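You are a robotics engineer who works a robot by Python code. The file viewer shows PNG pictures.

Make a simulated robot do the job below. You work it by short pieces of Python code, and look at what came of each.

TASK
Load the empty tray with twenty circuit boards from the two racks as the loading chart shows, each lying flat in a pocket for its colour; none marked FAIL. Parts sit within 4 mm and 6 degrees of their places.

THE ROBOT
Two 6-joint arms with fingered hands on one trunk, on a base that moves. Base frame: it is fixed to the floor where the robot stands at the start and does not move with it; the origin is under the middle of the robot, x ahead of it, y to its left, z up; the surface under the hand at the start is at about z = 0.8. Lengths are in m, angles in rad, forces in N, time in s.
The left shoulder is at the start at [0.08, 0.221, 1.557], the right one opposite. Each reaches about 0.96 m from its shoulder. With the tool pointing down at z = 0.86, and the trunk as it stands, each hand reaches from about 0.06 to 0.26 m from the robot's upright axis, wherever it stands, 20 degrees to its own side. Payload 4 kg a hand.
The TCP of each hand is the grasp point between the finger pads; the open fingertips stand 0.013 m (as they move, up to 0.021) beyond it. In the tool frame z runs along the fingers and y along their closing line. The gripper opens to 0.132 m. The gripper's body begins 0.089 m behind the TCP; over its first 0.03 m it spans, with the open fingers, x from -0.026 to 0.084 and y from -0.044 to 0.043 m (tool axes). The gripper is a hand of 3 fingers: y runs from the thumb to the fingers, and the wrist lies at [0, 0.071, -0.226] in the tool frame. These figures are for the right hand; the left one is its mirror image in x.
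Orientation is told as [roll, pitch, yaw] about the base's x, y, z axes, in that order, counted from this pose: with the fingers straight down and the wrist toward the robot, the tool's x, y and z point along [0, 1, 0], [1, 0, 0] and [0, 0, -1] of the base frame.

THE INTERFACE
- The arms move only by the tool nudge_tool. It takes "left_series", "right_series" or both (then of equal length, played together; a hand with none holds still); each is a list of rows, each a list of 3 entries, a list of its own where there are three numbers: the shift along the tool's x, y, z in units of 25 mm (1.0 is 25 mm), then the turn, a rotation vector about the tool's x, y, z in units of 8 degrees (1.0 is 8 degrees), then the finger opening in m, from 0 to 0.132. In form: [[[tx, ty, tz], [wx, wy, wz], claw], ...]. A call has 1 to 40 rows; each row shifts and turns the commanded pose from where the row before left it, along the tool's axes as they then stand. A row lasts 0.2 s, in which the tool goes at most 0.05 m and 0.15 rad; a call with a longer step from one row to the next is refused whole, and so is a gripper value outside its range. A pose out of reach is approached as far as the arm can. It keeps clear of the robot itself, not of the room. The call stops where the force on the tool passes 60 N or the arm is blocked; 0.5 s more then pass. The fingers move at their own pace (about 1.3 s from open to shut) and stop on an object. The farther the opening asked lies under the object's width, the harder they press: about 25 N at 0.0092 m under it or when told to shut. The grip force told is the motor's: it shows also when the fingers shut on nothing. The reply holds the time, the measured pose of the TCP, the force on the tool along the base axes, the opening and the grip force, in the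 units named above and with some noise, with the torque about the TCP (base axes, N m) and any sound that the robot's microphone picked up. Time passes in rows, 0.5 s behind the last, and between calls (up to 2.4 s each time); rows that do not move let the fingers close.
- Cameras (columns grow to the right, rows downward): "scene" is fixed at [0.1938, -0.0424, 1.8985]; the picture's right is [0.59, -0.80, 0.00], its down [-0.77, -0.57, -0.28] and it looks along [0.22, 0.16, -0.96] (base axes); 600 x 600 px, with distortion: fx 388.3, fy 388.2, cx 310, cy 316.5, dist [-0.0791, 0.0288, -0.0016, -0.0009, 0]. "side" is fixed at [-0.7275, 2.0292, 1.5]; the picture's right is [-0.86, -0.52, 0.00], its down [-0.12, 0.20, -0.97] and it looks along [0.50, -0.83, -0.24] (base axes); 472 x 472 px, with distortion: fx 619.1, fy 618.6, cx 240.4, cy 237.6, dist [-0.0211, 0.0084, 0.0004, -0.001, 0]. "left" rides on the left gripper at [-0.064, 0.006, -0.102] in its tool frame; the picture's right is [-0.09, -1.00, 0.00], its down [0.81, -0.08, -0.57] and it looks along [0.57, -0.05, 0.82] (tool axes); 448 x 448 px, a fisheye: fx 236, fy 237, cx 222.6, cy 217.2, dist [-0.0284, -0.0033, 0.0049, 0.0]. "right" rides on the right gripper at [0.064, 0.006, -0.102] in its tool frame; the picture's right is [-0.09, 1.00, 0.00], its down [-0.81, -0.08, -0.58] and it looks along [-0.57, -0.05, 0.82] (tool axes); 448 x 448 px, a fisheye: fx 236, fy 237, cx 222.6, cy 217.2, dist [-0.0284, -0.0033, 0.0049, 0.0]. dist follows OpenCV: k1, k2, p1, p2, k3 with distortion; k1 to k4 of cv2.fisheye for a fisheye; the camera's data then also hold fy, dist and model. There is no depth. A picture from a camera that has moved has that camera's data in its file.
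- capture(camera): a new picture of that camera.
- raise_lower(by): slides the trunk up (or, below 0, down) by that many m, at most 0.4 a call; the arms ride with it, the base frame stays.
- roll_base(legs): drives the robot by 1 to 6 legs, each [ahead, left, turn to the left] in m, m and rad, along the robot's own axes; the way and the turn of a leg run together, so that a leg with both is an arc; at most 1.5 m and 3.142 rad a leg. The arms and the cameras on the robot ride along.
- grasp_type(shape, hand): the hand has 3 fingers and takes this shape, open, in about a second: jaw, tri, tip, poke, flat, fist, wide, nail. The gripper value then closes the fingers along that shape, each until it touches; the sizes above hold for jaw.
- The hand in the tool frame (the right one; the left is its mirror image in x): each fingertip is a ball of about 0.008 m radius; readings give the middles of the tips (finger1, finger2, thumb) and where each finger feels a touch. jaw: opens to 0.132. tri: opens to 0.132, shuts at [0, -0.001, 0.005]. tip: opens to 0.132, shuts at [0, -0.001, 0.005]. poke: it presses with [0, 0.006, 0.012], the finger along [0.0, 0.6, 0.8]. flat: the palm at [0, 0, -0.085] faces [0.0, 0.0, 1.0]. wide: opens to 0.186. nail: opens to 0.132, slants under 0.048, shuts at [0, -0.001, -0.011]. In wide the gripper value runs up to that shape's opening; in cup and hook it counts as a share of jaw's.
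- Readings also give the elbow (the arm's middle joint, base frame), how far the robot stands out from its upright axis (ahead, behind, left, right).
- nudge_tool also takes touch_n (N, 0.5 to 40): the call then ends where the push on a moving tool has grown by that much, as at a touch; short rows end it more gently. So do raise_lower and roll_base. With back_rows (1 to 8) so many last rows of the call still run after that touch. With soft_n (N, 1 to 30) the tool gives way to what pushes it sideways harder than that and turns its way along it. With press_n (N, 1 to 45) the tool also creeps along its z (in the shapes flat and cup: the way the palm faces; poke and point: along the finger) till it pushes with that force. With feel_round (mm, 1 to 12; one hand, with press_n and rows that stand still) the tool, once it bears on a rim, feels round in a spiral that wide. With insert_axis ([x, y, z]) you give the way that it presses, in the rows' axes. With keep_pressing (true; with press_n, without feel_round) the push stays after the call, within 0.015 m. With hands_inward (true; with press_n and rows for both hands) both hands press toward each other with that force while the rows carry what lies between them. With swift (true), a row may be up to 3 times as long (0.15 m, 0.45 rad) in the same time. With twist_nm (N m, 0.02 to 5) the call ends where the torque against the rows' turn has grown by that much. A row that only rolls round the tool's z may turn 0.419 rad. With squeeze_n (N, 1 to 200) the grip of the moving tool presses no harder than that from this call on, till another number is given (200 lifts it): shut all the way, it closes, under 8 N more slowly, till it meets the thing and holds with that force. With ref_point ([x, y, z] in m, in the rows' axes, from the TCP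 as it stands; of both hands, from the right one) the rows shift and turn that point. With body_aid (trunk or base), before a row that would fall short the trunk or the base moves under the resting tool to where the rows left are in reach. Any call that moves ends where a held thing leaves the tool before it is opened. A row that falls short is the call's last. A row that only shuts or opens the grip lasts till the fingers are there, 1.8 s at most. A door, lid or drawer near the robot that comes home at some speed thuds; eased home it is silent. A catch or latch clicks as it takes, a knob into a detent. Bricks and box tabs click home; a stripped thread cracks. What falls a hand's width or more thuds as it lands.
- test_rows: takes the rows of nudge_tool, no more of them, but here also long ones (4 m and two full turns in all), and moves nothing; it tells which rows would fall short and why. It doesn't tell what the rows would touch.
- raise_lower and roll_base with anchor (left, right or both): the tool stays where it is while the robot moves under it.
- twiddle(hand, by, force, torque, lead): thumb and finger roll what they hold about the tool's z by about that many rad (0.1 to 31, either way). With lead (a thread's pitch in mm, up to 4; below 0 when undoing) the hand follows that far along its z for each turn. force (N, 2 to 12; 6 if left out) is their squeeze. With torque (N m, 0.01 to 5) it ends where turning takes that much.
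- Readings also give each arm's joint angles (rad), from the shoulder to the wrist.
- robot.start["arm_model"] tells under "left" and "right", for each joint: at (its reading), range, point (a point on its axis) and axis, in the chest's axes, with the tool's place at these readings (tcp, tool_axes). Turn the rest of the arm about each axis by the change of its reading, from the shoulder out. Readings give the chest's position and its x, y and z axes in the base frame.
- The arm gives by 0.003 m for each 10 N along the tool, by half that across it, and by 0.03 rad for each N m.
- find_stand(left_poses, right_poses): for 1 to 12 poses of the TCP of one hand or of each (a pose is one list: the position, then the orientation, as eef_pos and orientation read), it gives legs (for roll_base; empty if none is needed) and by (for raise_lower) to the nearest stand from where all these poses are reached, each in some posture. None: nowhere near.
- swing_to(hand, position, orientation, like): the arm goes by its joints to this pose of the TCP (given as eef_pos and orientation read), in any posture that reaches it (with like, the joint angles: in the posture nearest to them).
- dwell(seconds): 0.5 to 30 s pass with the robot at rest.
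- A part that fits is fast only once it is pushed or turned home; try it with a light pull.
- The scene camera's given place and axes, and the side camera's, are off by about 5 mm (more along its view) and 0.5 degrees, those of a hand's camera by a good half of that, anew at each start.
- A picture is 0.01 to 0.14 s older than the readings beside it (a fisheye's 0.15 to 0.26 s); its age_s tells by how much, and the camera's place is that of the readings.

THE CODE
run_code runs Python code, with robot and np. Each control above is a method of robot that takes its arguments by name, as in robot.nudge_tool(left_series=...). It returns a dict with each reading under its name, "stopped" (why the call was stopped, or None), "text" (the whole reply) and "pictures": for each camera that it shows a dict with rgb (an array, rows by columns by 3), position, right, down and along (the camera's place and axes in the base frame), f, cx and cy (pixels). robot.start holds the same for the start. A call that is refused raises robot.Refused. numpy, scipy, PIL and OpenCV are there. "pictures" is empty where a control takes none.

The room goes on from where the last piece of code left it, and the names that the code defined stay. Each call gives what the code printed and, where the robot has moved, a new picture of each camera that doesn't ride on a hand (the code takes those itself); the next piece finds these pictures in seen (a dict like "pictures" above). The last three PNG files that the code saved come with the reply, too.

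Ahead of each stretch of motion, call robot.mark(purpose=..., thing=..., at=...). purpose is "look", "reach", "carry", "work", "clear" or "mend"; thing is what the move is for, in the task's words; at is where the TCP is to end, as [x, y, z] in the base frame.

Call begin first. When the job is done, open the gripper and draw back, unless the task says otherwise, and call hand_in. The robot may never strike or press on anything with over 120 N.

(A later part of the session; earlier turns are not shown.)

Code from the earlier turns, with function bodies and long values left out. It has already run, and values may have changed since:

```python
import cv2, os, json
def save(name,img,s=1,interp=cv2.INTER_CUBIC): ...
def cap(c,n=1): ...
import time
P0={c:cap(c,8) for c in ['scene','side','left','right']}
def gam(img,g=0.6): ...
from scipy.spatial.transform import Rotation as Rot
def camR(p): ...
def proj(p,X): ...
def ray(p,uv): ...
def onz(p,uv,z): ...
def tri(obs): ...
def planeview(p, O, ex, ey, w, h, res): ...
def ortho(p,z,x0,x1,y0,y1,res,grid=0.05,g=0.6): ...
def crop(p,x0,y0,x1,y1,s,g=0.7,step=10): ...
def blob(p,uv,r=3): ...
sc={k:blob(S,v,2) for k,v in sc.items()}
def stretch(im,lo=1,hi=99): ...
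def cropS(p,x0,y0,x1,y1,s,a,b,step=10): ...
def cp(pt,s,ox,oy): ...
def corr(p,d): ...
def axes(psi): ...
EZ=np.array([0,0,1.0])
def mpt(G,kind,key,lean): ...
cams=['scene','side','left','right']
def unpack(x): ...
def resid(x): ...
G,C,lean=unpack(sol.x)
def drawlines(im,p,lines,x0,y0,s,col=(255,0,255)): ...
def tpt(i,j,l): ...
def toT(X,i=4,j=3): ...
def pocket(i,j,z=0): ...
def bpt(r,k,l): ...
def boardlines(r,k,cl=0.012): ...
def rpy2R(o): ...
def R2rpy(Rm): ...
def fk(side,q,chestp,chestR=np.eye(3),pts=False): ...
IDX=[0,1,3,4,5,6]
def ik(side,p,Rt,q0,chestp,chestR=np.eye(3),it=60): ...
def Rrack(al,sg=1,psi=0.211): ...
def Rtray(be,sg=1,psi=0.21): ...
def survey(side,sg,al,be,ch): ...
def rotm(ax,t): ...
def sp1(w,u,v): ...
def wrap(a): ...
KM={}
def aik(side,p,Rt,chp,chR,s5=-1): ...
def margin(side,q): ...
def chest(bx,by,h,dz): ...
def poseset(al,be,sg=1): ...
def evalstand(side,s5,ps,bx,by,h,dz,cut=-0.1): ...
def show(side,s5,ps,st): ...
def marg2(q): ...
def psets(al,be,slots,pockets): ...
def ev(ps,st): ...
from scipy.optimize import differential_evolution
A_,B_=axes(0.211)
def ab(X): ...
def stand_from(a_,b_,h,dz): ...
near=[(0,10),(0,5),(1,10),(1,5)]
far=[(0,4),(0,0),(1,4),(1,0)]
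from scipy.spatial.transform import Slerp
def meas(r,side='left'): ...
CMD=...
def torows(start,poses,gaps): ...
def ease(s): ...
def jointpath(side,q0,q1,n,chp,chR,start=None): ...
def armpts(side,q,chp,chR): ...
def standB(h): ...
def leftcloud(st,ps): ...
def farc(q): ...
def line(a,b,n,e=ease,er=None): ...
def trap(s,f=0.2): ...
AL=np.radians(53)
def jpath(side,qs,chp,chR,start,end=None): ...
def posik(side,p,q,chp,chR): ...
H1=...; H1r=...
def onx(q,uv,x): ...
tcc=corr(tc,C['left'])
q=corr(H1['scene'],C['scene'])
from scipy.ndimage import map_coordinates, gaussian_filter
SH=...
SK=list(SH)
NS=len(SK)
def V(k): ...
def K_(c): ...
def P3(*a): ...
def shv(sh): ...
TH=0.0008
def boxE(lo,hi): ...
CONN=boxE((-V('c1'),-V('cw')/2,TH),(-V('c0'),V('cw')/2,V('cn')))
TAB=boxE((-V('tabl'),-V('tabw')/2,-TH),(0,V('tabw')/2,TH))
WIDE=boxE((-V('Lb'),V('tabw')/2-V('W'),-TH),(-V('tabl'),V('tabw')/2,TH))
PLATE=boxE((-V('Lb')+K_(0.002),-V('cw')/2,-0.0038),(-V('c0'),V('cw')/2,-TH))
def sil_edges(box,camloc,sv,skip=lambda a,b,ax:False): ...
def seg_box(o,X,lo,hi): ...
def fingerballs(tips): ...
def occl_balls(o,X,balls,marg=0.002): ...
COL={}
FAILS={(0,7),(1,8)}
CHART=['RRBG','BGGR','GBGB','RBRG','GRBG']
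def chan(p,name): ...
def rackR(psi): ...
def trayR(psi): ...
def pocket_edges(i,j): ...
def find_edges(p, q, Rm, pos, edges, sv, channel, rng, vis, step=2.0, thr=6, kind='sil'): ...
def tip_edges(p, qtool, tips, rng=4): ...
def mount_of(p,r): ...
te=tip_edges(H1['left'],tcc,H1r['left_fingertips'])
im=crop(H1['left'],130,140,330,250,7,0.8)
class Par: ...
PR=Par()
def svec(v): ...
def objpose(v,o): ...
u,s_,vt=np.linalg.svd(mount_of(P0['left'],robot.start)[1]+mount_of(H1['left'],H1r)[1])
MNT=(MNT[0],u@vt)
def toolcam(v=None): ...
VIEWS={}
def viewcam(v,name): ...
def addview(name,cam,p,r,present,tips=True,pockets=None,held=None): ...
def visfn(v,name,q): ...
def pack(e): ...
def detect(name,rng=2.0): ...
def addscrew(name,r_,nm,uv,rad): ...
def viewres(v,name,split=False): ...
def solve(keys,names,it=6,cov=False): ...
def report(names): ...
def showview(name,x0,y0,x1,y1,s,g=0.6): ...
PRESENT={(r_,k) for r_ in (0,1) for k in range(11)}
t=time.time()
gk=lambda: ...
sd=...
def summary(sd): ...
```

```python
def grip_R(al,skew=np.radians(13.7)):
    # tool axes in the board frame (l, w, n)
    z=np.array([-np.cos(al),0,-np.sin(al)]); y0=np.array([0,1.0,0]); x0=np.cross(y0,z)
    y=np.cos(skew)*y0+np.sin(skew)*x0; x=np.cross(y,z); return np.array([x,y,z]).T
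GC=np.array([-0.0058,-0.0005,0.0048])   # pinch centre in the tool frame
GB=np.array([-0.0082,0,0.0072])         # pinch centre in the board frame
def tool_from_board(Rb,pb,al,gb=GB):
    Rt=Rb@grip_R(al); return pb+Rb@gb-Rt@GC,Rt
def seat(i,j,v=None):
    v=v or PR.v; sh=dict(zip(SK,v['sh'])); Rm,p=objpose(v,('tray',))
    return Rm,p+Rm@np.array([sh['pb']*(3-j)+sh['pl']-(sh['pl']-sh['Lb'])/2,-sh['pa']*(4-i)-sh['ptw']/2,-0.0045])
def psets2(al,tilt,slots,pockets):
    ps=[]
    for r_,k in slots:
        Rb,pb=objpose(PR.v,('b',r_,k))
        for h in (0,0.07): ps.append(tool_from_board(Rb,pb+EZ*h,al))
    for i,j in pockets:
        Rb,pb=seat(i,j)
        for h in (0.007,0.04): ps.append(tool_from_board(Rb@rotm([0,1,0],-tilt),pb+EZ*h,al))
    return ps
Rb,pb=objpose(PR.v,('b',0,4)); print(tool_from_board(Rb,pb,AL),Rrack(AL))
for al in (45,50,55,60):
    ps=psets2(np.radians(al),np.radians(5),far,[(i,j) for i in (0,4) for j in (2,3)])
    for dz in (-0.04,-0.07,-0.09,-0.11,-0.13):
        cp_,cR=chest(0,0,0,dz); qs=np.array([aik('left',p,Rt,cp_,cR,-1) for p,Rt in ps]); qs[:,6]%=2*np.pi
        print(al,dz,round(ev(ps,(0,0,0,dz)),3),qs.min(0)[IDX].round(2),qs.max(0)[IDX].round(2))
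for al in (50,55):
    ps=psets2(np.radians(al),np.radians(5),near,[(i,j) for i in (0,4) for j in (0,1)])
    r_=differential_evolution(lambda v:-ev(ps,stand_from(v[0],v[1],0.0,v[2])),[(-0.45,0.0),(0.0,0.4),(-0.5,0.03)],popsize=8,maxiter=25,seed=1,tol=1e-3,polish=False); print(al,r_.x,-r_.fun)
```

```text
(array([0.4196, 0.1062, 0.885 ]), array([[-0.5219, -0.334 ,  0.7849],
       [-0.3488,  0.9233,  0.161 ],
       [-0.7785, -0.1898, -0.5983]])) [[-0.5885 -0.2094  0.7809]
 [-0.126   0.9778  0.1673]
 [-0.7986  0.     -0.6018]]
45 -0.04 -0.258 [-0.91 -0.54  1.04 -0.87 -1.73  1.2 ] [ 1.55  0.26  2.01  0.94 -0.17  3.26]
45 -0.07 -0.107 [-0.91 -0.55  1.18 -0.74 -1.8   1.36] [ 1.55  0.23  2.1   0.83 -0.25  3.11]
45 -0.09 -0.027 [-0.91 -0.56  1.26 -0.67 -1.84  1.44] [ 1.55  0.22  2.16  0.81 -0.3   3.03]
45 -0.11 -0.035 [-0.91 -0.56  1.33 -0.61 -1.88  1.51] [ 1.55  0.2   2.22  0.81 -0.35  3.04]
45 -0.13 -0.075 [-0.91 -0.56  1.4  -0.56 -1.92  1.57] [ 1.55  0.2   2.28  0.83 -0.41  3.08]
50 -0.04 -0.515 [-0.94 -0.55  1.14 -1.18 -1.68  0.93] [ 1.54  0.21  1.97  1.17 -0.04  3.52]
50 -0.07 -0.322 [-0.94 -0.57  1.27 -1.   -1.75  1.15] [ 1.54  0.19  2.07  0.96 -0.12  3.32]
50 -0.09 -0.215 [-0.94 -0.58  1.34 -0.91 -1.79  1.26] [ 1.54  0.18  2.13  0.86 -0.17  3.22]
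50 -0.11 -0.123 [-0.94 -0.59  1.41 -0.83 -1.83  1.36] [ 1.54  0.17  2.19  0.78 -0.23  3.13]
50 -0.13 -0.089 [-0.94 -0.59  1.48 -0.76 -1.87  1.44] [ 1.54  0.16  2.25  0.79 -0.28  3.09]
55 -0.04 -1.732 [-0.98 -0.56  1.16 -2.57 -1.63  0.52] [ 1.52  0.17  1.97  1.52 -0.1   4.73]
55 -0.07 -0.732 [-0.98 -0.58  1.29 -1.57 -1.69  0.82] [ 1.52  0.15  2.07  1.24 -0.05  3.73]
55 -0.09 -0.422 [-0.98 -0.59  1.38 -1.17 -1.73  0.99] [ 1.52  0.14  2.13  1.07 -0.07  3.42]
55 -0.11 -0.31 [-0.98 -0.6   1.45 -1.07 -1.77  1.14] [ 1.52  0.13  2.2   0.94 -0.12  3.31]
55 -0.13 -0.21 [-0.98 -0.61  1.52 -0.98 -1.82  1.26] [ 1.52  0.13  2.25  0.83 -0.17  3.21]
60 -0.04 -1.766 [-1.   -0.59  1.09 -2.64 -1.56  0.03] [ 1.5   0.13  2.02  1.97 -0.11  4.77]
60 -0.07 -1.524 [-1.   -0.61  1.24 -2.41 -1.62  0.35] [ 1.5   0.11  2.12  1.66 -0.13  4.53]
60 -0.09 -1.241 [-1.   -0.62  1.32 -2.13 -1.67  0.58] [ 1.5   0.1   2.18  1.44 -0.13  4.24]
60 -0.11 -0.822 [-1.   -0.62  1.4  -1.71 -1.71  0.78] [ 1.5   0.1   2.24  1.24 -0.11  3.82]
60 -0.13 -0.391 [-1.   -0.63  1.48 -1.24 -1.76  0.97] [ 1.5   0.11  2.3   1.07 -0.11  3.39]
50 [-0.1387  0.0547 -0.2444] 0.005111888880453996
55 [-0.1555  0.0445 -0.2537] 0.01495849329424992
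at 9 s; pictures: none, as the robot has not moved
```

```python
def tfb(Rb,pb,al,skew):
    Rt=Rb@grip_R(al,skew); return pb+Rb@GB-Rt@GC,Rt
ALS=np.radians([38,42,46,50,55])
def pre(items,skew,tilt=np.radians(5)):
    out={}
    for it in items:
        out[it]=[]
        for al in ALS:
            if it[0]=='s':
                Rb,pb=objpose(PR.v,('b',it[1],it[2])); out[it].append([tfb(Rb,pb+EZ*h,al,skew) for h in (0,0.07)])
            else:
                Rb,pb=seat(it[1],it[2]); out[it].append([tfb(Rb@rotm([0,1,0],-tilt),pb+EZ*h,al,skew) for h in (0.007,0.035)])
    return out
def mtab(pp,st):
    cp_,cR=chest(*st); return {it:np.array([min(marg2(aik('left',p,Rt,cp_,cR,-1)) for p,Rt in ps) for ps in v]) for it,v in pp.items()}
def score(pp,st):
    m=mtab(pp,st); S_=np.min([v for k,v in m.items() if k[0]=='s'],0)
    return min(np.minimum(S_,v).max() for k,v in m.items() if k[0]=='p')
t=time.time()
for skd in (13.7,8):
  for nm,sl,cols in (('near j01',near,(0,1)),('far j23',far,(2,3)),('near j23',near,(2,3)),('far j01',far,(0,1))):
    pp=pre([('s',)+x for x in sl]+[('p',i,j) for i in (0,4) for j in cols],np.radians(skd))
    r_=differential_evolution(lambda v:-score(pp,stand_from(v[0],v[1],0.0,v[2])),[(-0.35,0.05),(0.0,0.3),(-0.35,0.03)],popsize=6,maxiter=15,seed=1,tol=1e-3,polish=False)
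    print(skd,nm,r_.x.round(3),round(-r_.fun,3),round(time.time()-t))
    if skd>10 and nm in('near j01','far j23'):
        for k,v in mtab(pp,stand_from(r_.x[0],r_.x[1],0,r_.x[2])).items(): print('    ',k,v.round(2))
```

```text
13.7 near j01 [-0.187  0.08  -0.253] 0.027 8
     ('s', 0, 10) [0.04 0.05 0.06 0.08 0.1 ]
     ('s', 0, 5) [0.4  0.39 0.38 0.38 0.39]
     ('s', 1, 10) [0.21 0.19 0.16 0.13 0.07]
     ('s', 1, 5) [0.58 0.57 0.57 0.55 0.49]
     ('p', 0, 0) [-1.   -1.   -1.   -1.    0.04]
     ('p', 0, 1) [ 0.03  0.01 -0.01 -0.02 -0.03]
     ('p', 4, 0) [0.15 0.16 0.17 0.19 0.21]
     ('p', 4, 1) [-0.04 -0.02 -0.    0.01  0.04]
13.7 far j23 [-0.028  0.002 -0.032] 0.178 14
     ('s', 0, 4) [ 0.25  0.14  0.04 -0.05 -2.75]
     ('s', 0, 0) [0.42 0.34 0.27 0.21 0.17]
     ('s', 1, 4) [ 0.18 -0.01 -0.24 -0.5  -0.8 ]
     ('s', 1, 0) [ 0.19  0.1   0.01 -0.08 -1.51]
     ('p', 0, 2) [0.4  0.37 0.34 0.32 0.3 ]
     ('p', 0, 3) [0.18 0.15 0.12 0.09 0.04]
     ('p', 4, 2) [0.3  0.33 0.37 0.41 0.44]
     ('p', 4, 3) [0.42 0.47 0.53 0.59 0.6 ]
13.7 near j23 [-0.196  0.007 -0.128] -0.029 22
13.7 far j01 [-0.085  0.035 -0.175] 0.197 29
8 near j01 [-0.187  0.105 -0.227] 0.134 36
8 far j23 [-0.048  0.003 -0.04 ] 0.278 43
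8 near j23 [-0.183  0.001 -0.13 ] 0.113 50
8 far j01 [-0.093  0.098 -0.144] 0.209 56
at 9 s; pictures: none, as the robot has not moved
```

```python
SLOTS=[(r_,k) for r_ in (0,1) for k in range(11) if (r_,k) not in FAILS]; POCK=[(i,j) for i in range(5) for j in range(4)]
ALS=np.radians([38,42,46,50,55])
def vrot(ax,t):
    K=np.array([[0,-ax[2],ax[1]],[ax[2],0,-ax[0]],[-ax[1],ax[0],0]]); return np.eye(3)+np.sin(t)[...,None,None]*K+(1-np.cos(t))[...,None,None]*(K@K)
def vsp1(w,u,v):
    u=u-(u@w)[...,None]*w; v=v-(v@w)[...,None]*w; return np.arctan2(np.cross(u,v)@w,(u*v).sum(-1))
def mv(M,v): return np.einsum('...ij,...j->...i',M,v)
def TT(M): return np.swapaxes(M,-1,-2)
def vik(p,Rt,chp,chR):
    k=KM['left']; ax,pt=k['ax'],k['pt']; Rc=chR.T@Rt; W=(p-chp)@chR+Rc@k['wl']
    d1=vsp1(ax[0],pt[5]-pt[1],W-pt[1]); R1=vrot(ax[0],d1); Wl=mv(TT(R1),W-pt[1]); e=pt[3]-pt[1]; f=pt[5]-pt[3]
    l1,l2=np.linalg.norm(e),np.linalg.norm(f); c=((Wl*Wl).sum(-1)-l1*l1-l2*l2)/(2*l1*l2)
    d4=np.arccos(np.clip(c,-1,1))-sp1(ax[3],e,f); R4=vrot(ax[3],d4); d2=vsp1(ax[1],e+R4@f,Wl); R2=vrot(ax[1],d2)
    M=TT(R1@R2@R4)@Rc@k['Ta'].T; w4,w5,w6=ax[4],ax[5],ax[6]; v=M@w6
    q5=-np.arccos(np.clip(np.sign(np.cos(k['at'][5]))*np.sign(w4@w6)*(v@w4),-1,1)); d5=q5-k['at'][5]; R5=vrot(w5,d5); d4b=vsp1(w4,R5@w6,v)
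    N=TT(vrot(w4,d4b)@R5)@M; d6=vsp1(w6,w5,N@w5)
    q=k['at']+np.stack([d1,d2,0*d1,d4,d4b,d5,d6],-1); q[...,4]=wrap(q[...,4]); q[...,6]%=2*np.pi; q[np.abs(c)>1,3]=-1; return q
def vmarg(q):
    rg=KM['left']['rg']; m=np.minimum(q-rg[:,0],rg[:,1]-q)[...,IDX].min(-1); return np.minimum(m,np.minimum(-q[...,5]-0.15,q[...,3]-0.25))
def tables(skew):
    pp=pre([('s',)+x for x in SLOTS]+[('p',)+x for x in POCK],skew)
    Pp=np.array([[[x[0] for x in a] for a in v] for v in pp.values()]); RR=np.array([[[x[1] for x in a] for a in v] for v in pp.values()]); return Pp,RR
from scipy.optimize import linear_sum_assignment
same=np.array([[COL[s_]==CHART[i][j] for i,j in POCK] for s_ in SLOTS])
def pairm(Pp,RR,st):
    m=vmarg(vik(Pp,RR,*chest(*st))).min(-1); return np.minimum(m[:20,None,:],m[None,20:,:]).max(-1)
from scipy.sparse.csgraph import maximum_bipartite_matching
from scipy.sparse import csr_matrix
def bottleneck(M):
    lo,hi=-0.2,0.5
    for _ in range(8):
        t=(lo+hi)/2; ok=same&(M>=t); r_,c_=linear_sum_assignment(~ok)
        if ok[r_,c_].all(): lo=t
        else: hi=t
    return lo
grid=[(a,b,dz) for a in np.arange(-0.32,0.03,0.035) for b in np.arange(0,0.2,0.035) for dz in np.arange(-0.33,0.031,0.03)]
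for skd in (13.7,11):
    Pp,RR=tables(np.radians(skd)); t=time.time()
    MM=np.array([pairm(Pp,RR,stand_from(a,b,0,dz)) for a,b,dz in grid]); MM=np.where(same,MM,-1)
    print(skd,'best per slot',MM.max(0).max(1).round(2),'per pocket',MM.max(0).max(0).round(2))
    rs=MM.max(2); cs=MM.max(1); best=[]
    for i in range(len(grid)):
        ub=np.minimum(np.maximum(rs[i],rs).min(1),np.maximum(cs[i],cs).min(1))
        for j in np.argsort(-ub)[:3]:
            if ub[j]>0.0: best.append((round(bottleneck(np.maximum(MM[i],MM[j])),3),np.round(grid[i],3).tolist(),np.round(grid[j],3).tolist()))
    best.sort(reverse=True); [print('  ',b) for b in best[:8]]; print(time.time()-t)
```

```text
13.7 best per slot [0.47 0.46 0.47 0.47 0.46 0.46 0.46 0.41 0.41 0.41 0.42 0.42 0.42 0.42 0.42 0.4  0.39 0.38 0.38 0.37] per pocket [0.41 0.39 0.4  0.31 0.47 0.46 0.4  0.3  0.46 0.46 0.42 0.36 0.42 0.46 0.41 0.39 0.47 0.46 0.45 0.42]
   (0.073, [-0.11, 0.0, -0.27], [-0.145, 0.0, -0.06])
   (0.073, [-0.145, 0.0, -0.06], [-0.11, 0.0, -0.27])
   (0.062, [-0.005, 0.0, -0.15], [-0.215, 0.0, -0.09])
   (0.062, [-0.215, 0.0, -0.09], [-0.005, 0.0, -0.15])
   (0.057, [-0.075, 0.0, -0.03], [-0.145, 0.07, -0.21])
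   (0.057, [-0.075, 0.0, -0.06], [-0.145, 0.07, -0.21])
   (0.057, [-0.075, 0.0, -0.06], [-0.18, 0.105, -0.21])
   (0.057, [-0.11, 0.035, -0.03], [-0.145, 0.07, -0.21])
0.912693977355957
11 best per slot [0.5  0.5  0.5  0.5  0.48 0.5  0.49 0.45 0.44 0.42 0.42 0.44 0.46 0.45 0.44 0.43 0.43 0.43 0.43 0.45] per pocket [0.46 0.42 0.44 0.35 0.47 0.47 0.46 0.31 0.46 0.49 0.46 0.4  0.45 0.5  0.44 0.44 0.5  0.5  0.49 0.46]
   (0.112, [-0.005, 0.035, -0.12], [-0.215, 0.0, -0.06])
   (0.112, [-0.005, 0.0, -0.15], [-0.215, 0.0, -0.06])
   (0.112, [-0.04, 0.035, -0.12], [-0.215, 0.0, -0.06])
   (0.112, [-0.075, 0.0, -0.03], [-0.18, 0.105, -0.21])
   (0.112, [-0.075, 0.0, -0.06], [-0.18, 0.105, -0.21])
   (0.112, [-0.11, 0.0, -0.06], [-0.18, 0.105, -0.21])
   (0.112, [-0.215, 0.0, -0.06], [-0.005, 0.035, -0.12])
   (0.112, [-0.215, 0.0, -0.06], [-0.005, 0.0, -0.15])
0.8090977668762207
at 9 s; pictures: none, as the robot has not moved
```

```python
ALD=np.array([40,44,48,52,55,58,61]); ALS=np.radians(ALD); SKEW=np.radians(12)
Pp,RR=tables(SKEW)
allow=np.ones((20,20,len(ALD)),bool)
for si,s_ in enumerate(SLOTS):
    allow[si]&=(ALD>=58) if s_ in((0,6),(1,7)) else (ALD<=55)
for pi,(i,j) in enumerate(POCK):
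    if i==4: allow[:,pi]&=ALD>=48
def pairm(st,full=False):
    m=vmarg(vik(Pp,RR,*chest(*st))).min(-1); M=np.where(allow,np.minimum(m[:20,None,:],m[None,20:,:]),-1)
    return M if full else np.where(same,M.max(-1),-1)
grid=[(a,b,dz) for a in np.arange(-0.32,0.03,0.025) for b in np.arange(0,0.2,0.03) for dz in np.arange(-0.33,0.031,0.025)]
MM=np.array([pairm(stand_from(a,b,0,dz)) for a,b,dz in grid])
order=[[SLOTS.index((r_,k)) for k in range(10,-1,-1) if (r_,k) in SLOTS] for r_ in (0,1)]
def combine(gs,cuts):
    M=np.zeros((20,20))
    for r_ in (0,1):
        b=[0]+sorted(cuts[r_])+[10]
        for g,(lo,hi) in zip(gs,zip(b[:-1],b[1:])):
            idx=order[r_][lo:hi]; M[idx]=MM[g][idx]
    return M
def bott(M):
    vals=np.unique(M[same]); lo,hi=0,len(vals)-1
    while lo<hi:
        mid=(lo+hi+1)//2; ok=M>=vals[mid]; r_,c_=linear_sum_assignment(~ok)
        if ok[r_,c_].all(): lo=mid
        else: hi=mid-1
    r_,c_=linear_sum_assignment(-np.where(M>=vals[lo],np.minimum(M,0.25),-9))
    return vals[lo]+0.1*np.minimum(M[r_,c_],0.25).mean(),vals[lo],c_
GA=np.array(grid); rng=np.random.default_rng(0)
def anneal(ns,iters=2500):
    gs=list(rng.integers(len(grid),size=ns)); cuts=[list(rng.integers(0,11,size=ns-1)) for _ in (0,1)]; cur=bott(combine(gs,cuts))[0]; best=(cur,gs,cuts)
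    for it in range(iters):
        g2=list(gs); c2=[list(c) for c in cuts]
        if rng.random()<0.7:
            k=rng.integers(ns); d=np.linalg.norm(GA-GA[g2[k]]-rng.normal(size=3)*0.035,axis=1); g2[k]=int(np.argmin(d))
        else: c2[rng.integers(2)][rng.integers(ns-1)]=int(rng.integers(0,11))
        s2=bott(combine(g2,c2))[0]
        if s2>cur or rng.random()<np.exp((s2-cur)/(0.05*(1-it/iters)+0.002)): gs,cuts,cur=g2,c2,s2
        if cur>best[0]: best=(cur,gs,cuts)
    return best
t=time.time(); RES={}
for ns in (2,3):
    RES[ns]=sorted([anneal(ns) for _ in range(8)],key=lambda x:-x[0])
    for b in RES[ns][:5]: print(ns,round(bott(combine(b[1],b[2]))[1],3),[GA[g].round(3).tolist() for g in b[1]],[sorted(map(int,c)) for c in b[2]])
print(time.time()-t)
```

```text
2 0.079 [[-0.145, 0.06, -0.205], [-0.07, 0.0, -0.055]] [[5], [4]]
2 0.079 [[-0.145, 0.06, -0.205], [-0.07, 0.0, -0.055]] [[5], [4]]
2 0.079 [[-0.145, 0.06, -0.205], [-0.07, 0.0, -0.055]] [[5], [4]]
2 0.079 [[-0.145, 0.06, -0.205], [-0.045, 0.0, -0.055]] [[5], [5]]
2 0.079 [[-0.145, 0.06, -0.205], [-0.095, 0.0, -0.055]] [[5], [3]]
3 0.168 [[-0.195, 0.06, -0.18], [-0.12, 0.0, -0.03], [0.005, 0.06, -0.155]] [[4, 9], [4, 5]]
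3 0.162 [[-0.195, 0.03, -0.18], [-0.045, 0.0, -0.18], [0.005, 0.0, -0.03]] [[4, 6], [4, 7]]
3 0.155 [[-0.195, 0.0, -0.23], [-0.17, 0.12, -0.18], [-0.045, 0.0, -0.03]] [[0, 5], [4, 5]]
3 0.155 [[-0.245, 0.0, -0.205], [-0.12, 0.06, -0.18], [-0.045, 0.0, -0.03]] [[2, 5], [3, 5]]
3 0.147 [[-0.17, 0.12, -0.18], [-0.17, 0.0, -0.23], [-0.02, 0.0, -0.055]] [[5, 5], [0, 5]]
8.81750202178955
at 9 s; pictures: none, as the robot has not moved
```

```python
def comb2(x):
    M=np.zeros((20,20))
    for g,sl in ((x[:3],slice(0,5)),(x[3:],slice(5,10))):
        m=pairm(stand_from(g[0],g[1],0,g[2]))
        for r_ in (0,1): M[order[r_][sl]]=m[order[r_][sl]]
    return M
r_=differential_evolution(lambda x:-bott(comb2(x))[0],[(-0.22,-0.08),(0.02,0.14),(-0.26,-0.15),(-0.12,0.02),(0.0,0.05),(-0.1,0.0)],popsize=8,maxiter=40,seed=2,tol=1e-4,polish=False)
XS=r_.x; print(XS.round(3),bott(comb2(XS))[1]); asg=bott(comb2(XS))[2]
for ph,(g,sl) in enumerate(((XS[:3],slice(0,5)),(XS[3:],slice(5,10)))):
    F=pairm(stand_from(g[0],g[1],0,g[2]),True); m=vmarg(vik(Pp,RR,*chest(*stand_from(g[0],g[1],0,g[2])))).min(-1)
    for r2 in (0,1):
        for si in order[r2][sl]: print(ph,SLOTS[si],COL[SLOTS[si]],POCK[asg[si]],m[si].round(2),m[20+asg[si]].round(2))
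```

```text
[-0.161  0.057 -0.202 -0.049  0.005 -0.044] 0.1186876926804219
0 (0, 10) G (4, 0) [ 0.08  0.1   0.12  0.06 -0.04 -0.14 -0.23] [0.21 0.22 0.23 0.25 0.27 0.28 0.3 ]
0 (0, 9) R (4, 1) [ 0.12  0.13  0.15  0.18  0.2   0.11 -0.02] [0.16 0.17 0.19 0.21 0.22 0.24 0.25]
0 (0, 8) G (2, 0) [0.17 0.18 0.2  0.22 0.24 0.26 0.23] [0.34 0.35 0.33 0.33 0.33 0.33 0.33]
0 (0, 6) R (0, 0) [0.31 0.31 0.32 0.33 0.33 0.26 0.19] [-1.25 -1.25 -1.25 -1.25 -1.25 -1.25  0.12]
0 (0, 5) R (3, 0) [0.38 0.38 0.39 0.4  0.35 0.28 0.2 ] [0.33 0.33 0.33 0.34 0.34 0.35 0.36]
0 (1, 10) G (1, 1) [ 0.12  0.07  0.02 -0.03 -0.08 -0.13 -0.19] [0.12 0.11 0.11 0.1  0.1  0.1  0.1 ]
0 (1, 9) R (0, 1) [ 0.22  0.18  0.12  0.06  0.01 -0.05 -0.11] [0.2  0.16 0.14 0.13 0.12 0.11 0.1 ]
0 (1, 7) B (2, 1) [0.41 0.38 0.33 0.27 0.22 0.15 0.07] [0.1  0.11 0.11 0.11 0.12 0.13 0.13]
0 (1, 6) B (3, 1) [0.5  0.48 0.44 0.38 0.33 0.26 0.18] [0.12 0.13 0.14 0.15 0.16 0.17 0.18]
0 (1, 5) B (1, 0) [0.59 0.57 0.52 0.45 0.39 0.34 0.29] [-1.25 -1.25  0.17  0.36  0.35  0.34  0.33]
1 (0, 4) G (3, 3) [ 0.29  0.19  0.09  0.   -0.04 -3.02 -2.56] [0.36 0.36 0.35 0.34 0.33 0.31 0.29]
1 (0, 3) G (2, 2) [ 0.36  0.27  0.18  0.1   0.06  0.04 -3.11] [0.42 0.42 0.41 0.41 0.41 0.41 0.41]
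1 (0, 2) G (4, 3) [0.4  0.32 0.23 0.16 0.12 0.1  0.1 ] [0.47 0.52 0.52 0.53 0.53 0.52 0.51]
1 (0, 1) B (4, 2) [0.43 0.35 0.27 0.2  0.17 0.15 0.15] [0.32 0.36 0.4  0.44 0.48 0.52 0.54]
1 (0, 0) B (0, 2) [0.44 0.36 0.29 0.23 0.2  0.19 0.19] [0.38 0.35 0.33 0.31 0.29 0.28 0.26]
1 (1, 4) G (1, 2) [ 0.25  0.16 -0.07 -0.36 -0.58 -0.79 -0.96] [0.38 0.36 0.35 0.34 0.33 0.33 0.32]
1 (1, 3) R (3, 2) [ 0.23  0.16  0.1  -0.2  -0.51 -0.81 -1.05] [0.45 0.48 0.51 0.51 0.52 0.52 0.53]
1 (1, 2) R (1, 3) [ 0.22  0.14  0.06  0.   -0.46 -0.92 -1.22] [0.19 0.17 0.14 0.12 0.1  0.07 0.05]
1 (1, 1) B (2, 3) [ 0.2   0.12  0.03 -0.05 -0.48 -1.24 -1.53] [0.26 0.24 0.23 0.21 0.19 0.17 0.14]
1 (1, 0) G (0, 3) [ 0.19  0.1   0.01 -0.08 -1.29 -1.88 -1.91] [ 0.16  0.13  0.1   0.07  0.04  0.02 -0.01]
at 9 s; pictures: none, as the robot has not moved
```

```python
ST1=stand_from(-0.160,0.064,0,-0.203); print(ST1)
robot.mark(purpose='reach',thing='nearest circuit board of the left rack (stand for the left half of the tray)',at=list(CMD['left'][0]))
r=robot.roll_base(legs=[[float(ST1[0]),float(ST1[1]),0.0]],anchor='left'); print(r['stopped'],r['robot x, y, heading'],r['left_eef_pos'])
if not r['stopped']:
    r=robot.raise_lower(by=float(ST1[3]),anchor='left'); print(r['text'])
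LAST=r
H2={c:cap(c,2) for c in ('left','scene')}; H2r=r
print(H2['scene']['position'],mount_of(H2['left'],r))
```

```text
(np.float64(-0.16985553542252477), np.float64(0.029070553595131873), 0, -0.203)
None [-0.1713, 0.0272, -0.001] [0.4232, 0.1117, 1.0219]
time: 16.8
left_eef_pos: [0.4236, 0.1115, 1.0222]
left_orientation: [-0.925, 0.004, 1.784]
left_contact_force: [-1.6, -0.4, 0.3]
left_ft_torque: [0.0, 0.01, 0.03]
left_finger_gap: 0.0455
left_gripper_force: 0.1
left_shape: tip
left_fingertips: [[-0.0117, 0.0311, 0.0053], [0.0113, 0.0321, 0.0055], [0.0001, -0.0327, 0.0043]]
left_joint angles: [-0.326, 0.017, 0.0, 2.21, 0.262, -1.161, 1.789]
left_elbow: [-0.0482, 0.2348, 0.981]
right_eef_pos: [0.5665, -0.0278, 1.6264]
right_orientation: [2.309, -1.264, -2.069]
right_contact_force: [-0.3, 0.0, -0.9]
right_ft_torque: [-0.02, 0.01, 0.02]
right_finger_gap: 0.132
right_gripper_force: 0.2
right_shape: jaw
right_fingertips: [[0.0123, 0.0742, 0.0049], [-0.0115, 0.0736, 0.0053], [-0.0001, -0.075, 0.0041]]
right_joint angles: [-0.222, 1.358, 0.0, 1.71, 0.154, -1.97, 0.241]
right_elbow: [0.2734, -0.1072, 1.311]
trunk travel left (down, up): [-0.606, 0.234]
robot x, y, heading: [-0.1713, 0.0272, -0.001]
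stands out: [0.765, 0.29, 0.312, 0.306]
chest position: [-0.1694, 0.0308, 1.3547]
chest axes: [[1.0, 0.0007, -0.0029], [-0.0007, 1.0, -0.0002], [0.0029, 0.0002, 1.0]]
[ 0.1938 -0.0424  1.8985] (array([-0.0646,  0.0056, -0.1024]), array([[-0.0915, -0.9958,  0.0007],
       [ 0.8151, -0.0754, -0.5745],
       [ 0.5721, -0.052 ,  0.8185]]))
at 17 s; pictures: scene, side
```

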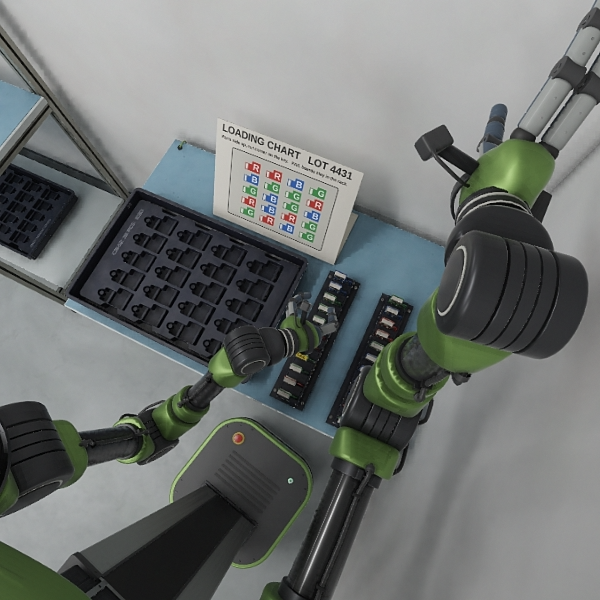

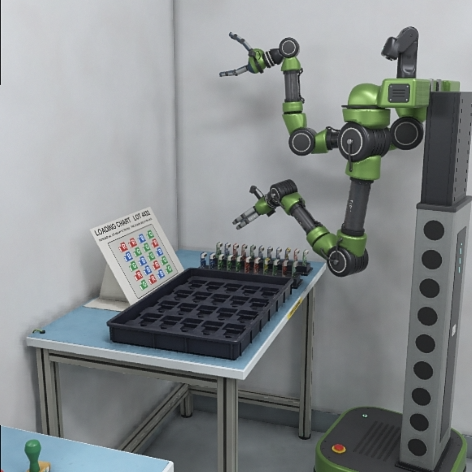

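```python
print(H1r['pictures'].keys(),H2r['pictures'].keys())
if 'left' in H1r['pictures']: print(mount_of(H1r['pictures']['left'],H1r),H1r['pictures']['left']['position'])
def detect(name,rng=2.0):
    v=PR.v; w=VIEWS[name]; q=viewcam(v,name); sv=svec(v); vis=visfn(v,name,q); w['E']={}
    for (r_,k) in w['present']:
        if (r_,k) in FAILS: continue
        Rm,p=objpose(v,('b',r_,k)); cl=Rm.T@(q['position']-p)
        if w['cam']!='scene' and np.linalg.norm(cl)>0.33: continue
        frontvis=cl[2]>0.012+0.03*np.linalg.norm(cl)
        ed=sil_edges(CONN,cl,sv,skip=lambda a,b,ax:max(a[2],b[2])<0.002 or (frontvis and min(a[2],b[2])>0.01))
        e=find_edges(w['p'],q,Rm,p,ed,sv,'w',rng,vis,thr=14)
        if e: w['E'][('b',r_,k)]=pack(e)
    Rm,p=objpose(v,('tray',)); ed=[]
    for i,j in w['pockets']:
        if w['cam']!='scene' and np.linalg.norm(tpt(i,j,(0.03,0.04,0))-q['position'])>0.45: continue
        ed+=[(a,b,1) for a,b in pocket_edges(i,j)]
    e=find_edges(w['p'],q,Rm,p,ed,sv,'l',rng,vis,step=4,thr=5,kind='flat')
    if e: w['E'][('tray',)]=pack(e)
    if w['usetips']: w['T']=tip_edges(w['p'],toolcam(),w['r']['left_fingertips'],rng=3.5)
def ring(p,uv,rad):
    # centre of a screw head: centroid of the thresholded, filled bright patch
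    f=cv2.resize(p['rgbf'].mean(2),None,fx=4,fy=4,interpolation=cv2.INTER_CUBIC); c=np.round((np.array(uv)+0.5)*4-0.5).astype(int); R_=int(rad*4)
    x0,y0=max(0,c[0]-R_),max(0,c[1]-R_); w=f[y0:c[1]+R_+1,x0:c[0]+R_+1]; lo,hi=np.percentile(w,25),np.percentile(w,95)
    from scipy.ndimage import binary_fill_holes,label
    m=binary_fill_holes(w>lo+0.4*(hi-lo)); lb,nn=label(m); m=lb==lb[c[1]-y0,c[0]-x0]; yy,xx=np.nonzero(m)
    return (np.array([xx.mean()+x0,yy.mean()+y0])+0.5)/4-0.5
for nm,rad in (('L0',7),('R0',7),('L1',5)):
    w=VIEWS[nm]; new=[]
    for o,M,uv in w['Pt']:
        u2=ring(w['p'],uv,rad if uv[0]>40 else 3.5); print(nm,uv,u2); new.append((o,M,u2))
    w['Pt']=new
addview('L2','left',H2['left'],H2r,PRESENT); addview('S2','scene',H2['scene'],H2r,PRESENT)
for o,M,uv in VIEWS['L1']['Pt']:
    Rm,p=objpose(PR.v,o); u=proj(viewcam(PR.v,'L2'),Rm@(M@svec(PR.v))+p); VIEWS['L2']['Pt'].append((o,M,ring(H2['left'],u,5)))
MNT=(np.array([-0.064,0.006,-0.102]),MNT[1])
for k in PR.v:
    if k.startswith('v_'): PR.sg[k][:3]=0.001
for rng in (3.0,2.0,2.0):
    for nm in VIEWS: detect(nm,rng)
    sd=solve(gk(),list(VIEWS),4)
report(VIEWS); summary(sd)
save('a.png',showview('L2',0,120,380,390,4))
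```

```text
dict_keys([]) dict_keys([])
L0 [204.3522  59.9712] [204.6523  63.1418]
L0 [213.7792 132.8856] [214.0218 133.6568]
R0 [240.4808  28.5363] [239.9076  25.3836]
R0 [266.4919 118.5118] [265.7049 115.4096]
R0 [  2.9664 167.0734] [  3.2058 167.2963]
R0 [ 27.9081 210.7632] [ 27.8577 210.519 ]
L1 [195.632  157.0383] [196.4688 157.4103]
L1 [249.4279 162.1803] [248.8489 162.2948]
L1 [298.1794 168.5463] [298.3082 168.6488]
L0 boards 149:0.30 tray 38:0.39 pts 4:3.53 tips 40:0.46 [ 0.0001  0.0001 -0.0001  0.0002  0.0003  0.0007]
R0 boards 145:0.18 tray - pts 8:1.55 tips - [-0.      0.0002  0.      0.0001 -0.0001 -0.0002]
S0 boards - tray - pts 16:1.02 tips - 
S1 boards - tray 251:0.17 pts - tips - 
L1 boards 65:0.25 tray 69:0.27 pts 6:0.84 tips 44:0.46 [ 0.0002 -0.001  -0.0008 -0.0002  0.0001 -0.0004]
L2 boards 65:0.35 tray 69:0.29 pts 6:0.71 tips 44:0.45 [-0.0002  0.0009  0.0009  0.0002 -0.0007  0.    ]
S2 boards - tray 260:0.17 pts - tips - 
{'tabw': 0.0354, 'W': 0.0521, 'tabl': 0.039, 'Lb': 0.084, 'c0': 0.0021, 'c1': 0.0158, 'cw': 0.0313, 'cn': 0.0119, 'pw': 0.0565, 'pl': 0.089, 'pls': 0.0519, 'ptw': 0.04, 'pa': 0.0652, 'pb': 0.1196, 'La': 0.3696, 'Ls': 0.0853, 'zs': -0.0812, 'sa': -0.1786, 'sb': -0.0083, 'pitch': 0.0361, 'rf': 0.0081}
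rack0 [0.5755 0.1412 0.2112] +- [0.0012 0.0008 0.0025]
rack1 [ 0.6107 -0.0249  0.2093] +- [0.0013 0.0008 0.0025]
rz [0.8909] +- [0.0013]
tray [0.1995 0.2285 0.8361 0.2109] +- [0.0013 0.0011 0.0013 0.0025]
rth [0.0093] +- [0.0003]
m_left [ 0.0006 -0.0004  0.0032  0.003  -0.0036  0.0022] +- [0.0003 0.0004 0.0007 0.0021 0.0015 0.0021]
m_scene [-0.0011  0.0006  0.0103  0.0025  0.0035  0.0092] +- [0.003  0.0029 0.0034 0.0025 0.0027 0.0023]
[[[ 0.4  0.2  0.1 -0.2  0.   0.1  0.   0.   0.   0.   0. ]
  [ 0.  -0.1  0.1  0.1  0.1  0.  -0.   0.   0.   0.   0. ]]

 [[ 0.  -0.2 -0.2 -0.2 -0.  -0.   0.1 -0.1  0.   0.   0. ]
  [-0.1 -0.1 -0.1 -0.   0.  -0.   0.1  0.   0.   0.   0. ]]]
at 17 s; pictures: a.png
```

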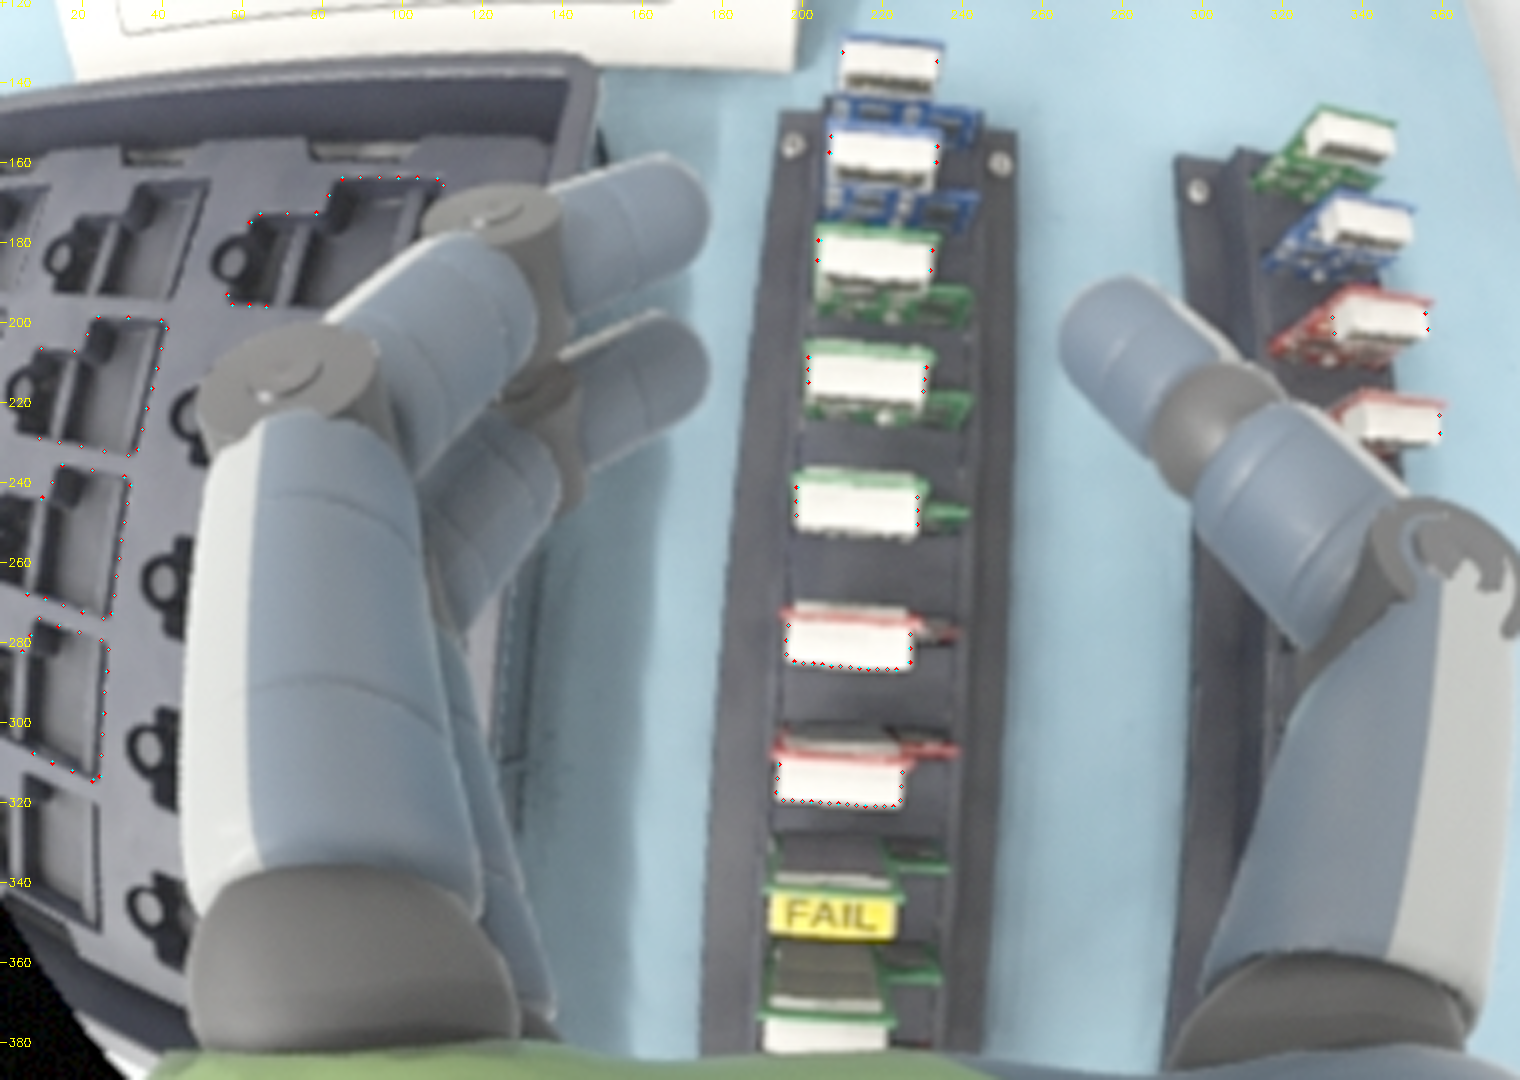

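```python
for nm,idx,uv in (('L0',0,(203,51.5)),('R0',0,(242,36))):
    o,M,_=VIEWS[nm]['Pt'][idx]; VIEWS[nm]['Pt'][idx]=(o,M,ring(VIEWS[nm]['p'],uv,7)); print(VIEWS[nm]['Pt'][idx][2])
for rng_ in (2.0,2.0):
    for nm in VIEWS: detect(nm,rng_)
    sd=solve(gk(),list(VIEWS),4)
report(VIEWS); summary(sd)
CMD['left']=meas(LAST); CMD['right']=meas(LAST,'right'); GAP=0.046
def chestnow(): return np.array(LAST['chest position']),np.array(LAST['chest axes']).T
def tipsfor(g): y=g/2+0.0085; return [[-0.0118,y,0.0052],[0.0116,y,0.0052],[0,-y-0.001,0.0042]]
def handballs(g):
    b=list(fingerballs(tipsfor(g))); b[48]=np.r_[b[48][:3],0.009]
    for y in (-0.018,0,0.018):
        for z in (-0.105,-0.125): b.append([0,y,z,0.028])
    b+=[[-0.071,0.006,-0.111,0.017],[-0.05,0.006,-0.118,0.008],[0.034,0.02,-0.14,0.018],[0,0.025,-0.16,0.035],[0,0.05,-0.195,0.04],[0,0.071,-0.226,0.055]]
    return np.array(b)
def boardpts():
    sh=dict(zip(SK,PR.v['sh'])); t=sh['tabw']/2; W=sh['W']; L_=sh['Lb']; o=[(0,t),(0,-t),(-sh['tabl'],-t),(-sh['tabl'],t-W),(-L_,t-W),(-L_,t),(0,t)]
    P=np.concatenate([np.linspace(o[i],o[i+1],5) for i in range(6)]); return np.c_[P,np.zeros(len(P)),np.full(len(P),0.001)]
PLACED={}
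def obstacles(skip=None):
    v=PR.v; sv=svec(v); B=[]
    for s_ in PRESENT:
        if s_==skip: continue
        Rm,p=objpose(v,('b',)+s_); B+=[(str(s_),Rm,p,b[0]@sv,b[1]@sv) for b in (CONN,TAB,WIDE,PLATE)]
    for r_ in (0,1):
        Rm,p=objpose(v,('rack',r_)); B.append(('rack',Rm,p,np.array([-0.09,-0.042,-0.014]),np.array([-0.054,0.025,0.378])))
    Rm,p=objpose(v,('tray',))
    for lo,hi in (((-0.057,-0.36,-0.03),(-0.043,0.038,0.024)),((0.515,-0.36,-0.03),(0.532,0.038,0.024)),((-0.057,0.027,-0.03),(0.532,0.038,0.024)),((-0.057,-0.36,-0.03),(0.532,-0.343,0.024))): B.append(('rim',Rm,p,np.array(lo),np.array(hi)))
    B.append(('insert',Rm,p,np.array([-0.05,-0.35,-0.03]),np.array([0.52,0.03,0.0])))
    for ij in PLACED:
        Rm,p=seat(*ij); B.append(('conn',Rm,p,CONN[0]@sv,CONN[1]@sv))
    d=np.array([0.147,0,0.245]); d/=np.linalg.norm(d); Rc=np.array([A_*d[0]+EZ*d[2],B_,np.cross(A_*d[0]+EZ*d[2],B_)]).T
    B.append(('chart',Rc,A_*0.643+EZ*0.822,np.array([-0.03,0.055,-0.01]),np.array([0.29,0.478,0.003])))
    B.append(('table',np.array([A_,B_,EZ]).T,np.zeros(3),np.array([0.18,-0.33,0.7]),np.array([0.85,0.75,0.803])))
    return B
def clear(balls,B):
    out={}
    for nm,Rm,p,lo,hi in B:
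        X=(balls[:,:3]-p)@Rm; d=np.maximum(lo-X,X-hi); dd=np.linalg.norm(np.maximum(d,0),axis=1)+np.minimum(d.max(1),0)-balls[:,3]
        out[nm]=min(out.get(nm,9),dd.min())
    return out
def xf(balls,pose): return np.c_[balls[:,:3]@pose[1].T+pose[0],balls[:,3]]
def bez(P,s):
    P=[np.array(p,float) for p in P]; s=np.asarray(s)[:,None]
    while len(P)>1: P=[P[i]*(1-s)+P[i+1]*s for i in range(len(P)-1)]
    return P[0]
def timeit(Ps,Rs,vmax=0.042,wmax=0.125,ramp=2.5,slow=None):
    dp=np.linalg.norm(np.diff(Ps,axis=0),axis=1); dr=Rot.from_matrix(TT(Rs[:-1])@Rs[1:]).magnitude()
    c=np.maximum(dp/vmax,dr/wmax)
    if slow is not None: c=np.maximum(c,dp/slow[1:])
    c=np.r_[0,np.cumsum(c+1e-9)]; n=max(3,int(np.ceil(c[-1]+ramp))); f=min(0.5,ramp/n)
    u=trap(np.arange(1,n+1)/n,f)*c[-1]; sl=Slerp(c,Rot.from_matrix(Rs)); u=np.clip(u,0,c[-1])
    return [(np.array([np.interp(x,c,Ps[:,k]) for k in range(3)]),sl(x).as_matrix()) for x in u]
def pathmargin(path):
    q=vik(np.array([p for p,_ in path]),np.array([R_ for _,R_ in path]),*chestnow()); return vmarg(q),q
def flow(a,b,v0,v1,rise=0.0,r0=0.1,r1=0.9,slow=None):
    # from pose a, leaving along v0, to pose b, arriving from v1; straight first part 'rise'
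    s=np.linspace(0,1,121); a0=a[0]+EZ*rise
    Ps=bez([a0,a0+v0,b[0]+v1,b[0]],s); u=ease(np.clip((s-r0)/(r1-r0),0,1))*0.5+0.5*np.clip((s-r0)/(r1-r0),0,1)
    qa,qb=vik(np.array([a0,b[0]]),np.array([a[1],b[1]]),*chestnow()); cands=[Slerp([0,1],Rot.from_matrix([a[1],b[1]]))(u).as_matrix()]
    uu=np.linspace(0,1,15); Rj=Rot.from_matrix([fk('left',qa+(qb-qa)*x,*chestnow())[1] for x in uu]); cands.append(Slerp(uu,Rj)(u).as_matrix())
    best=None
    for Rs in cands:
        P2=Ps
        if rise: P2=np.r_[np.linspace(a[0],a0,20)[:-1],Ps]; Rs=np.r_[np.repeat(a[1][None],19,0),Rs]
        sl=None if slow is None else np.interp(P2[:,2]-a[0][2],[0,rise,rise+0.02],[slow,slow*1.5,0.05]) if rise else None
        if sl is not None: sl[19:]=np.maximum(sl[19:],np.interp(np.arange(121),[0,20],[slow*1.5,0.05]))
        path=timeit(P2,Rs,slow=sl); path[-1]=b; m=pathmargin(path)[0].min()
        if best is None or m>best[0]+0.03: best=(m,path)
    return best[1]
def check(path,gap,held=None,skip=None,frm=0,to=None,verbose=True):
    B=obstacles(skip); hb=handballs(gap); o={}; ob={}
    full=[]
    for a,b in zip([CMD['left']]+path[:-1],path): full+=line(a,b,3,lambda s:s)
    for pose in full[frm*3:None if to is None else to*3]:
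        for k,d in clear(xf(hb,pose),B).items(): o[k]=min(o.get(k,9),d)
        if held is not None:
            for k,d in clear(xf(xf(boardpts(),(held[1],held[0])),pose),B).items(): ob[k]=min(ob.get(k,9),d)
    m,q=pathmargin(path); cp_,cR=chestnow(); Y,r2=armpts('right',LAST['right_joint angles'],cp_,cR); ra=9; arm={}
    for qq_ in q[::2]:
        X,rad=armpts('left',qq_,cp_,cR); ra=min(ra,(np.linalg.norm(X[:,None]-Y[None],axis=2)-rad[:,None]-r2[None]).min())
        for k,d in clear(np.c_[X,rad][:16],B).items(): arm[k]=min(arm.get(k,9),d)
    f=lambda o:[(k,round(float(d)*1000,1)) for k,d in sorted(o.items(),key=lambda x:x[1])[:3]]
    if verbose: print('rows',len(path),'margin %.2f'%m.min(),'hand',f(o),'board',f(ob),'arm',f(arm)[:1],'right arm %.3f'%ra)
    return m.min(),min(o.values()),min(ob.values()) if ob else 9,min(ra,min(arm.values()))
def go(path,gaps,test=True,**kw):
    global LAST,GAP
    gaps=np.broadcast_to(gaps,(len(path),)); rows=torows(CMD['left'],path,gaps)
    if test:
        tt=robot.test_rows(left_series=rows)['text']
        if 'every row' not in tt: print(tt); raise RuntimeError('out of reach')
    r=robot.nudge_tool(left_series=rows,**kw); LAST=r; GAP=float(gaps[-1]); pm,Rm=meas(r)
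    if r['stopped']: CMD['left']=(pm,Rm)
    else: CMD['left']=path[-1]
    print('t',r['time'],'stopped',r['stopped'],'err mm',((pm-path[-1][0])*1000).round(1),'mrad',(Rot.from_matrix(Rm@path[-1][1].T).as_rotvec()*1000).round(0),'F',r['left_contact_force'],'gap',r['left_finger_gap'],'grip',r['left_gripper_force'],
          [l for l in r['text'].split('\n') if any(w in l for w in ('sound','touch','heard','short'))])
    return r
def grasp_pose(s_,al,skew=SKEW):
    Rb,pb=objpose(PR.v,('b',)+s_); return tfb(Rb,pb,np.radians(al),skew)
g=grasp_pose((0,10),46); hv=(g[0]+EZ*0.04,g[1])
path=flow(CMD['left'],hv,-A_*0.05,EZ*0.03+A_*0.03,r0=0,r1=0.9); check(path,0.046)
```

```text
[202.9339  51.6699]
[241.6546  36.0385]
L0 boards 150:0.29 tray 38:0.39 pts 4:0.20 tips 39:0.49 [ 0.0001  0.0002 -0.0001  0.0003  0.0005  0.0008]
R0 boards 144:0.17 tray - pts 8:0.67 tips - [-0.      0.0001  0.0001  0.     -0.0001 -0.0001]
S0 boards - tray - pts 16:1.16 tips - 
S1 boards - tray 251:0.17 pts - tips - 
L1 boards 65:0.28 tray 69:0.27 pts 6:0.33 tips 43:0.43 [ 0.0002 -0.001  -0.0008 -0.0002  0.     -0.0004]
L2 boards 65:0.35 tray 69:0.28 pts 6:0.73 tips 44:0.45 [-0.0002  0.0009  0.0009  0.0001 -0.0008  0.    ]
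S2 boards - tray 260:0.17 pts - tips - 
{'tabw': 0.0354, 'W': 0.0521, 'tabl': 0.039, 'Lb': 0.084, 'c0': 0.002, 'c1': 0.0159, 'cw': 0.0313, 'cn': 0.0119, 'pw': 0.0565, 'pl': 0.089, 'pls': 0.0519, 'ptw': 0.04, 'pa': 0.0653, 'pb': 0.1196, 'La': 0.3702, 'Ls': 0.085, 'zs': -0.0816, 'sa': -0.1783, 'sb': -0.0085, 'pitch': 0.036, 'rf': 0.0081}
rack0 [0.5753 0.1412 0.2118] +- [0.0012 0.0008 0.0025]
rack1 [ 0.6109 -0.0251  0.2091] +- [0.0013 0.0008 0.0025]
rz [0.8909] +- [0.0013]
tray [0.1995 0.2283 0.836  0.2116] +- [0.0013 0.0011 0.0013 0.0025]
rth [0.0092] +- [0.0003]
m_left [ 0.0006 -0.0004  0.0032  0.0026 -0.0035  0.0029] +- [0.0003 0.0004 0.0007 0.0021 0.0014 0.0021]
m_scene [-0.0015  0.0006  0.0097  0.0025  0.003   0.0099] +- [0.003  0.0029 0.0034 0.0025 0.0027 0.0023]
[[[ 0.2  0.1 -0.1 -0.2 -0.   0.1  0.1  0.   0.   0.   0. ]
  [ 0.  -0.1  0.1  0.1  0.1 -0.  -0.   0.   0.   0.   0. ]]

 [[ 0.1  0.   0.  -0.1  0.  -0.   0.1 -0.2  0.   0.   0. ]
  [ 0.1 -0.  -0.   0.  -0.  -0.   0.  -0.   0.   0.   0. ]]]
rows 9 margin 0.19 hand [('(0, 10)', 15.4), ('(0, 9)', 35.8), ('(0, 8)', 54.1)] board [] arm [('rim', 158.2)] right arm 0.167
at 17 s; pictures: none, as the robot has not moved
```

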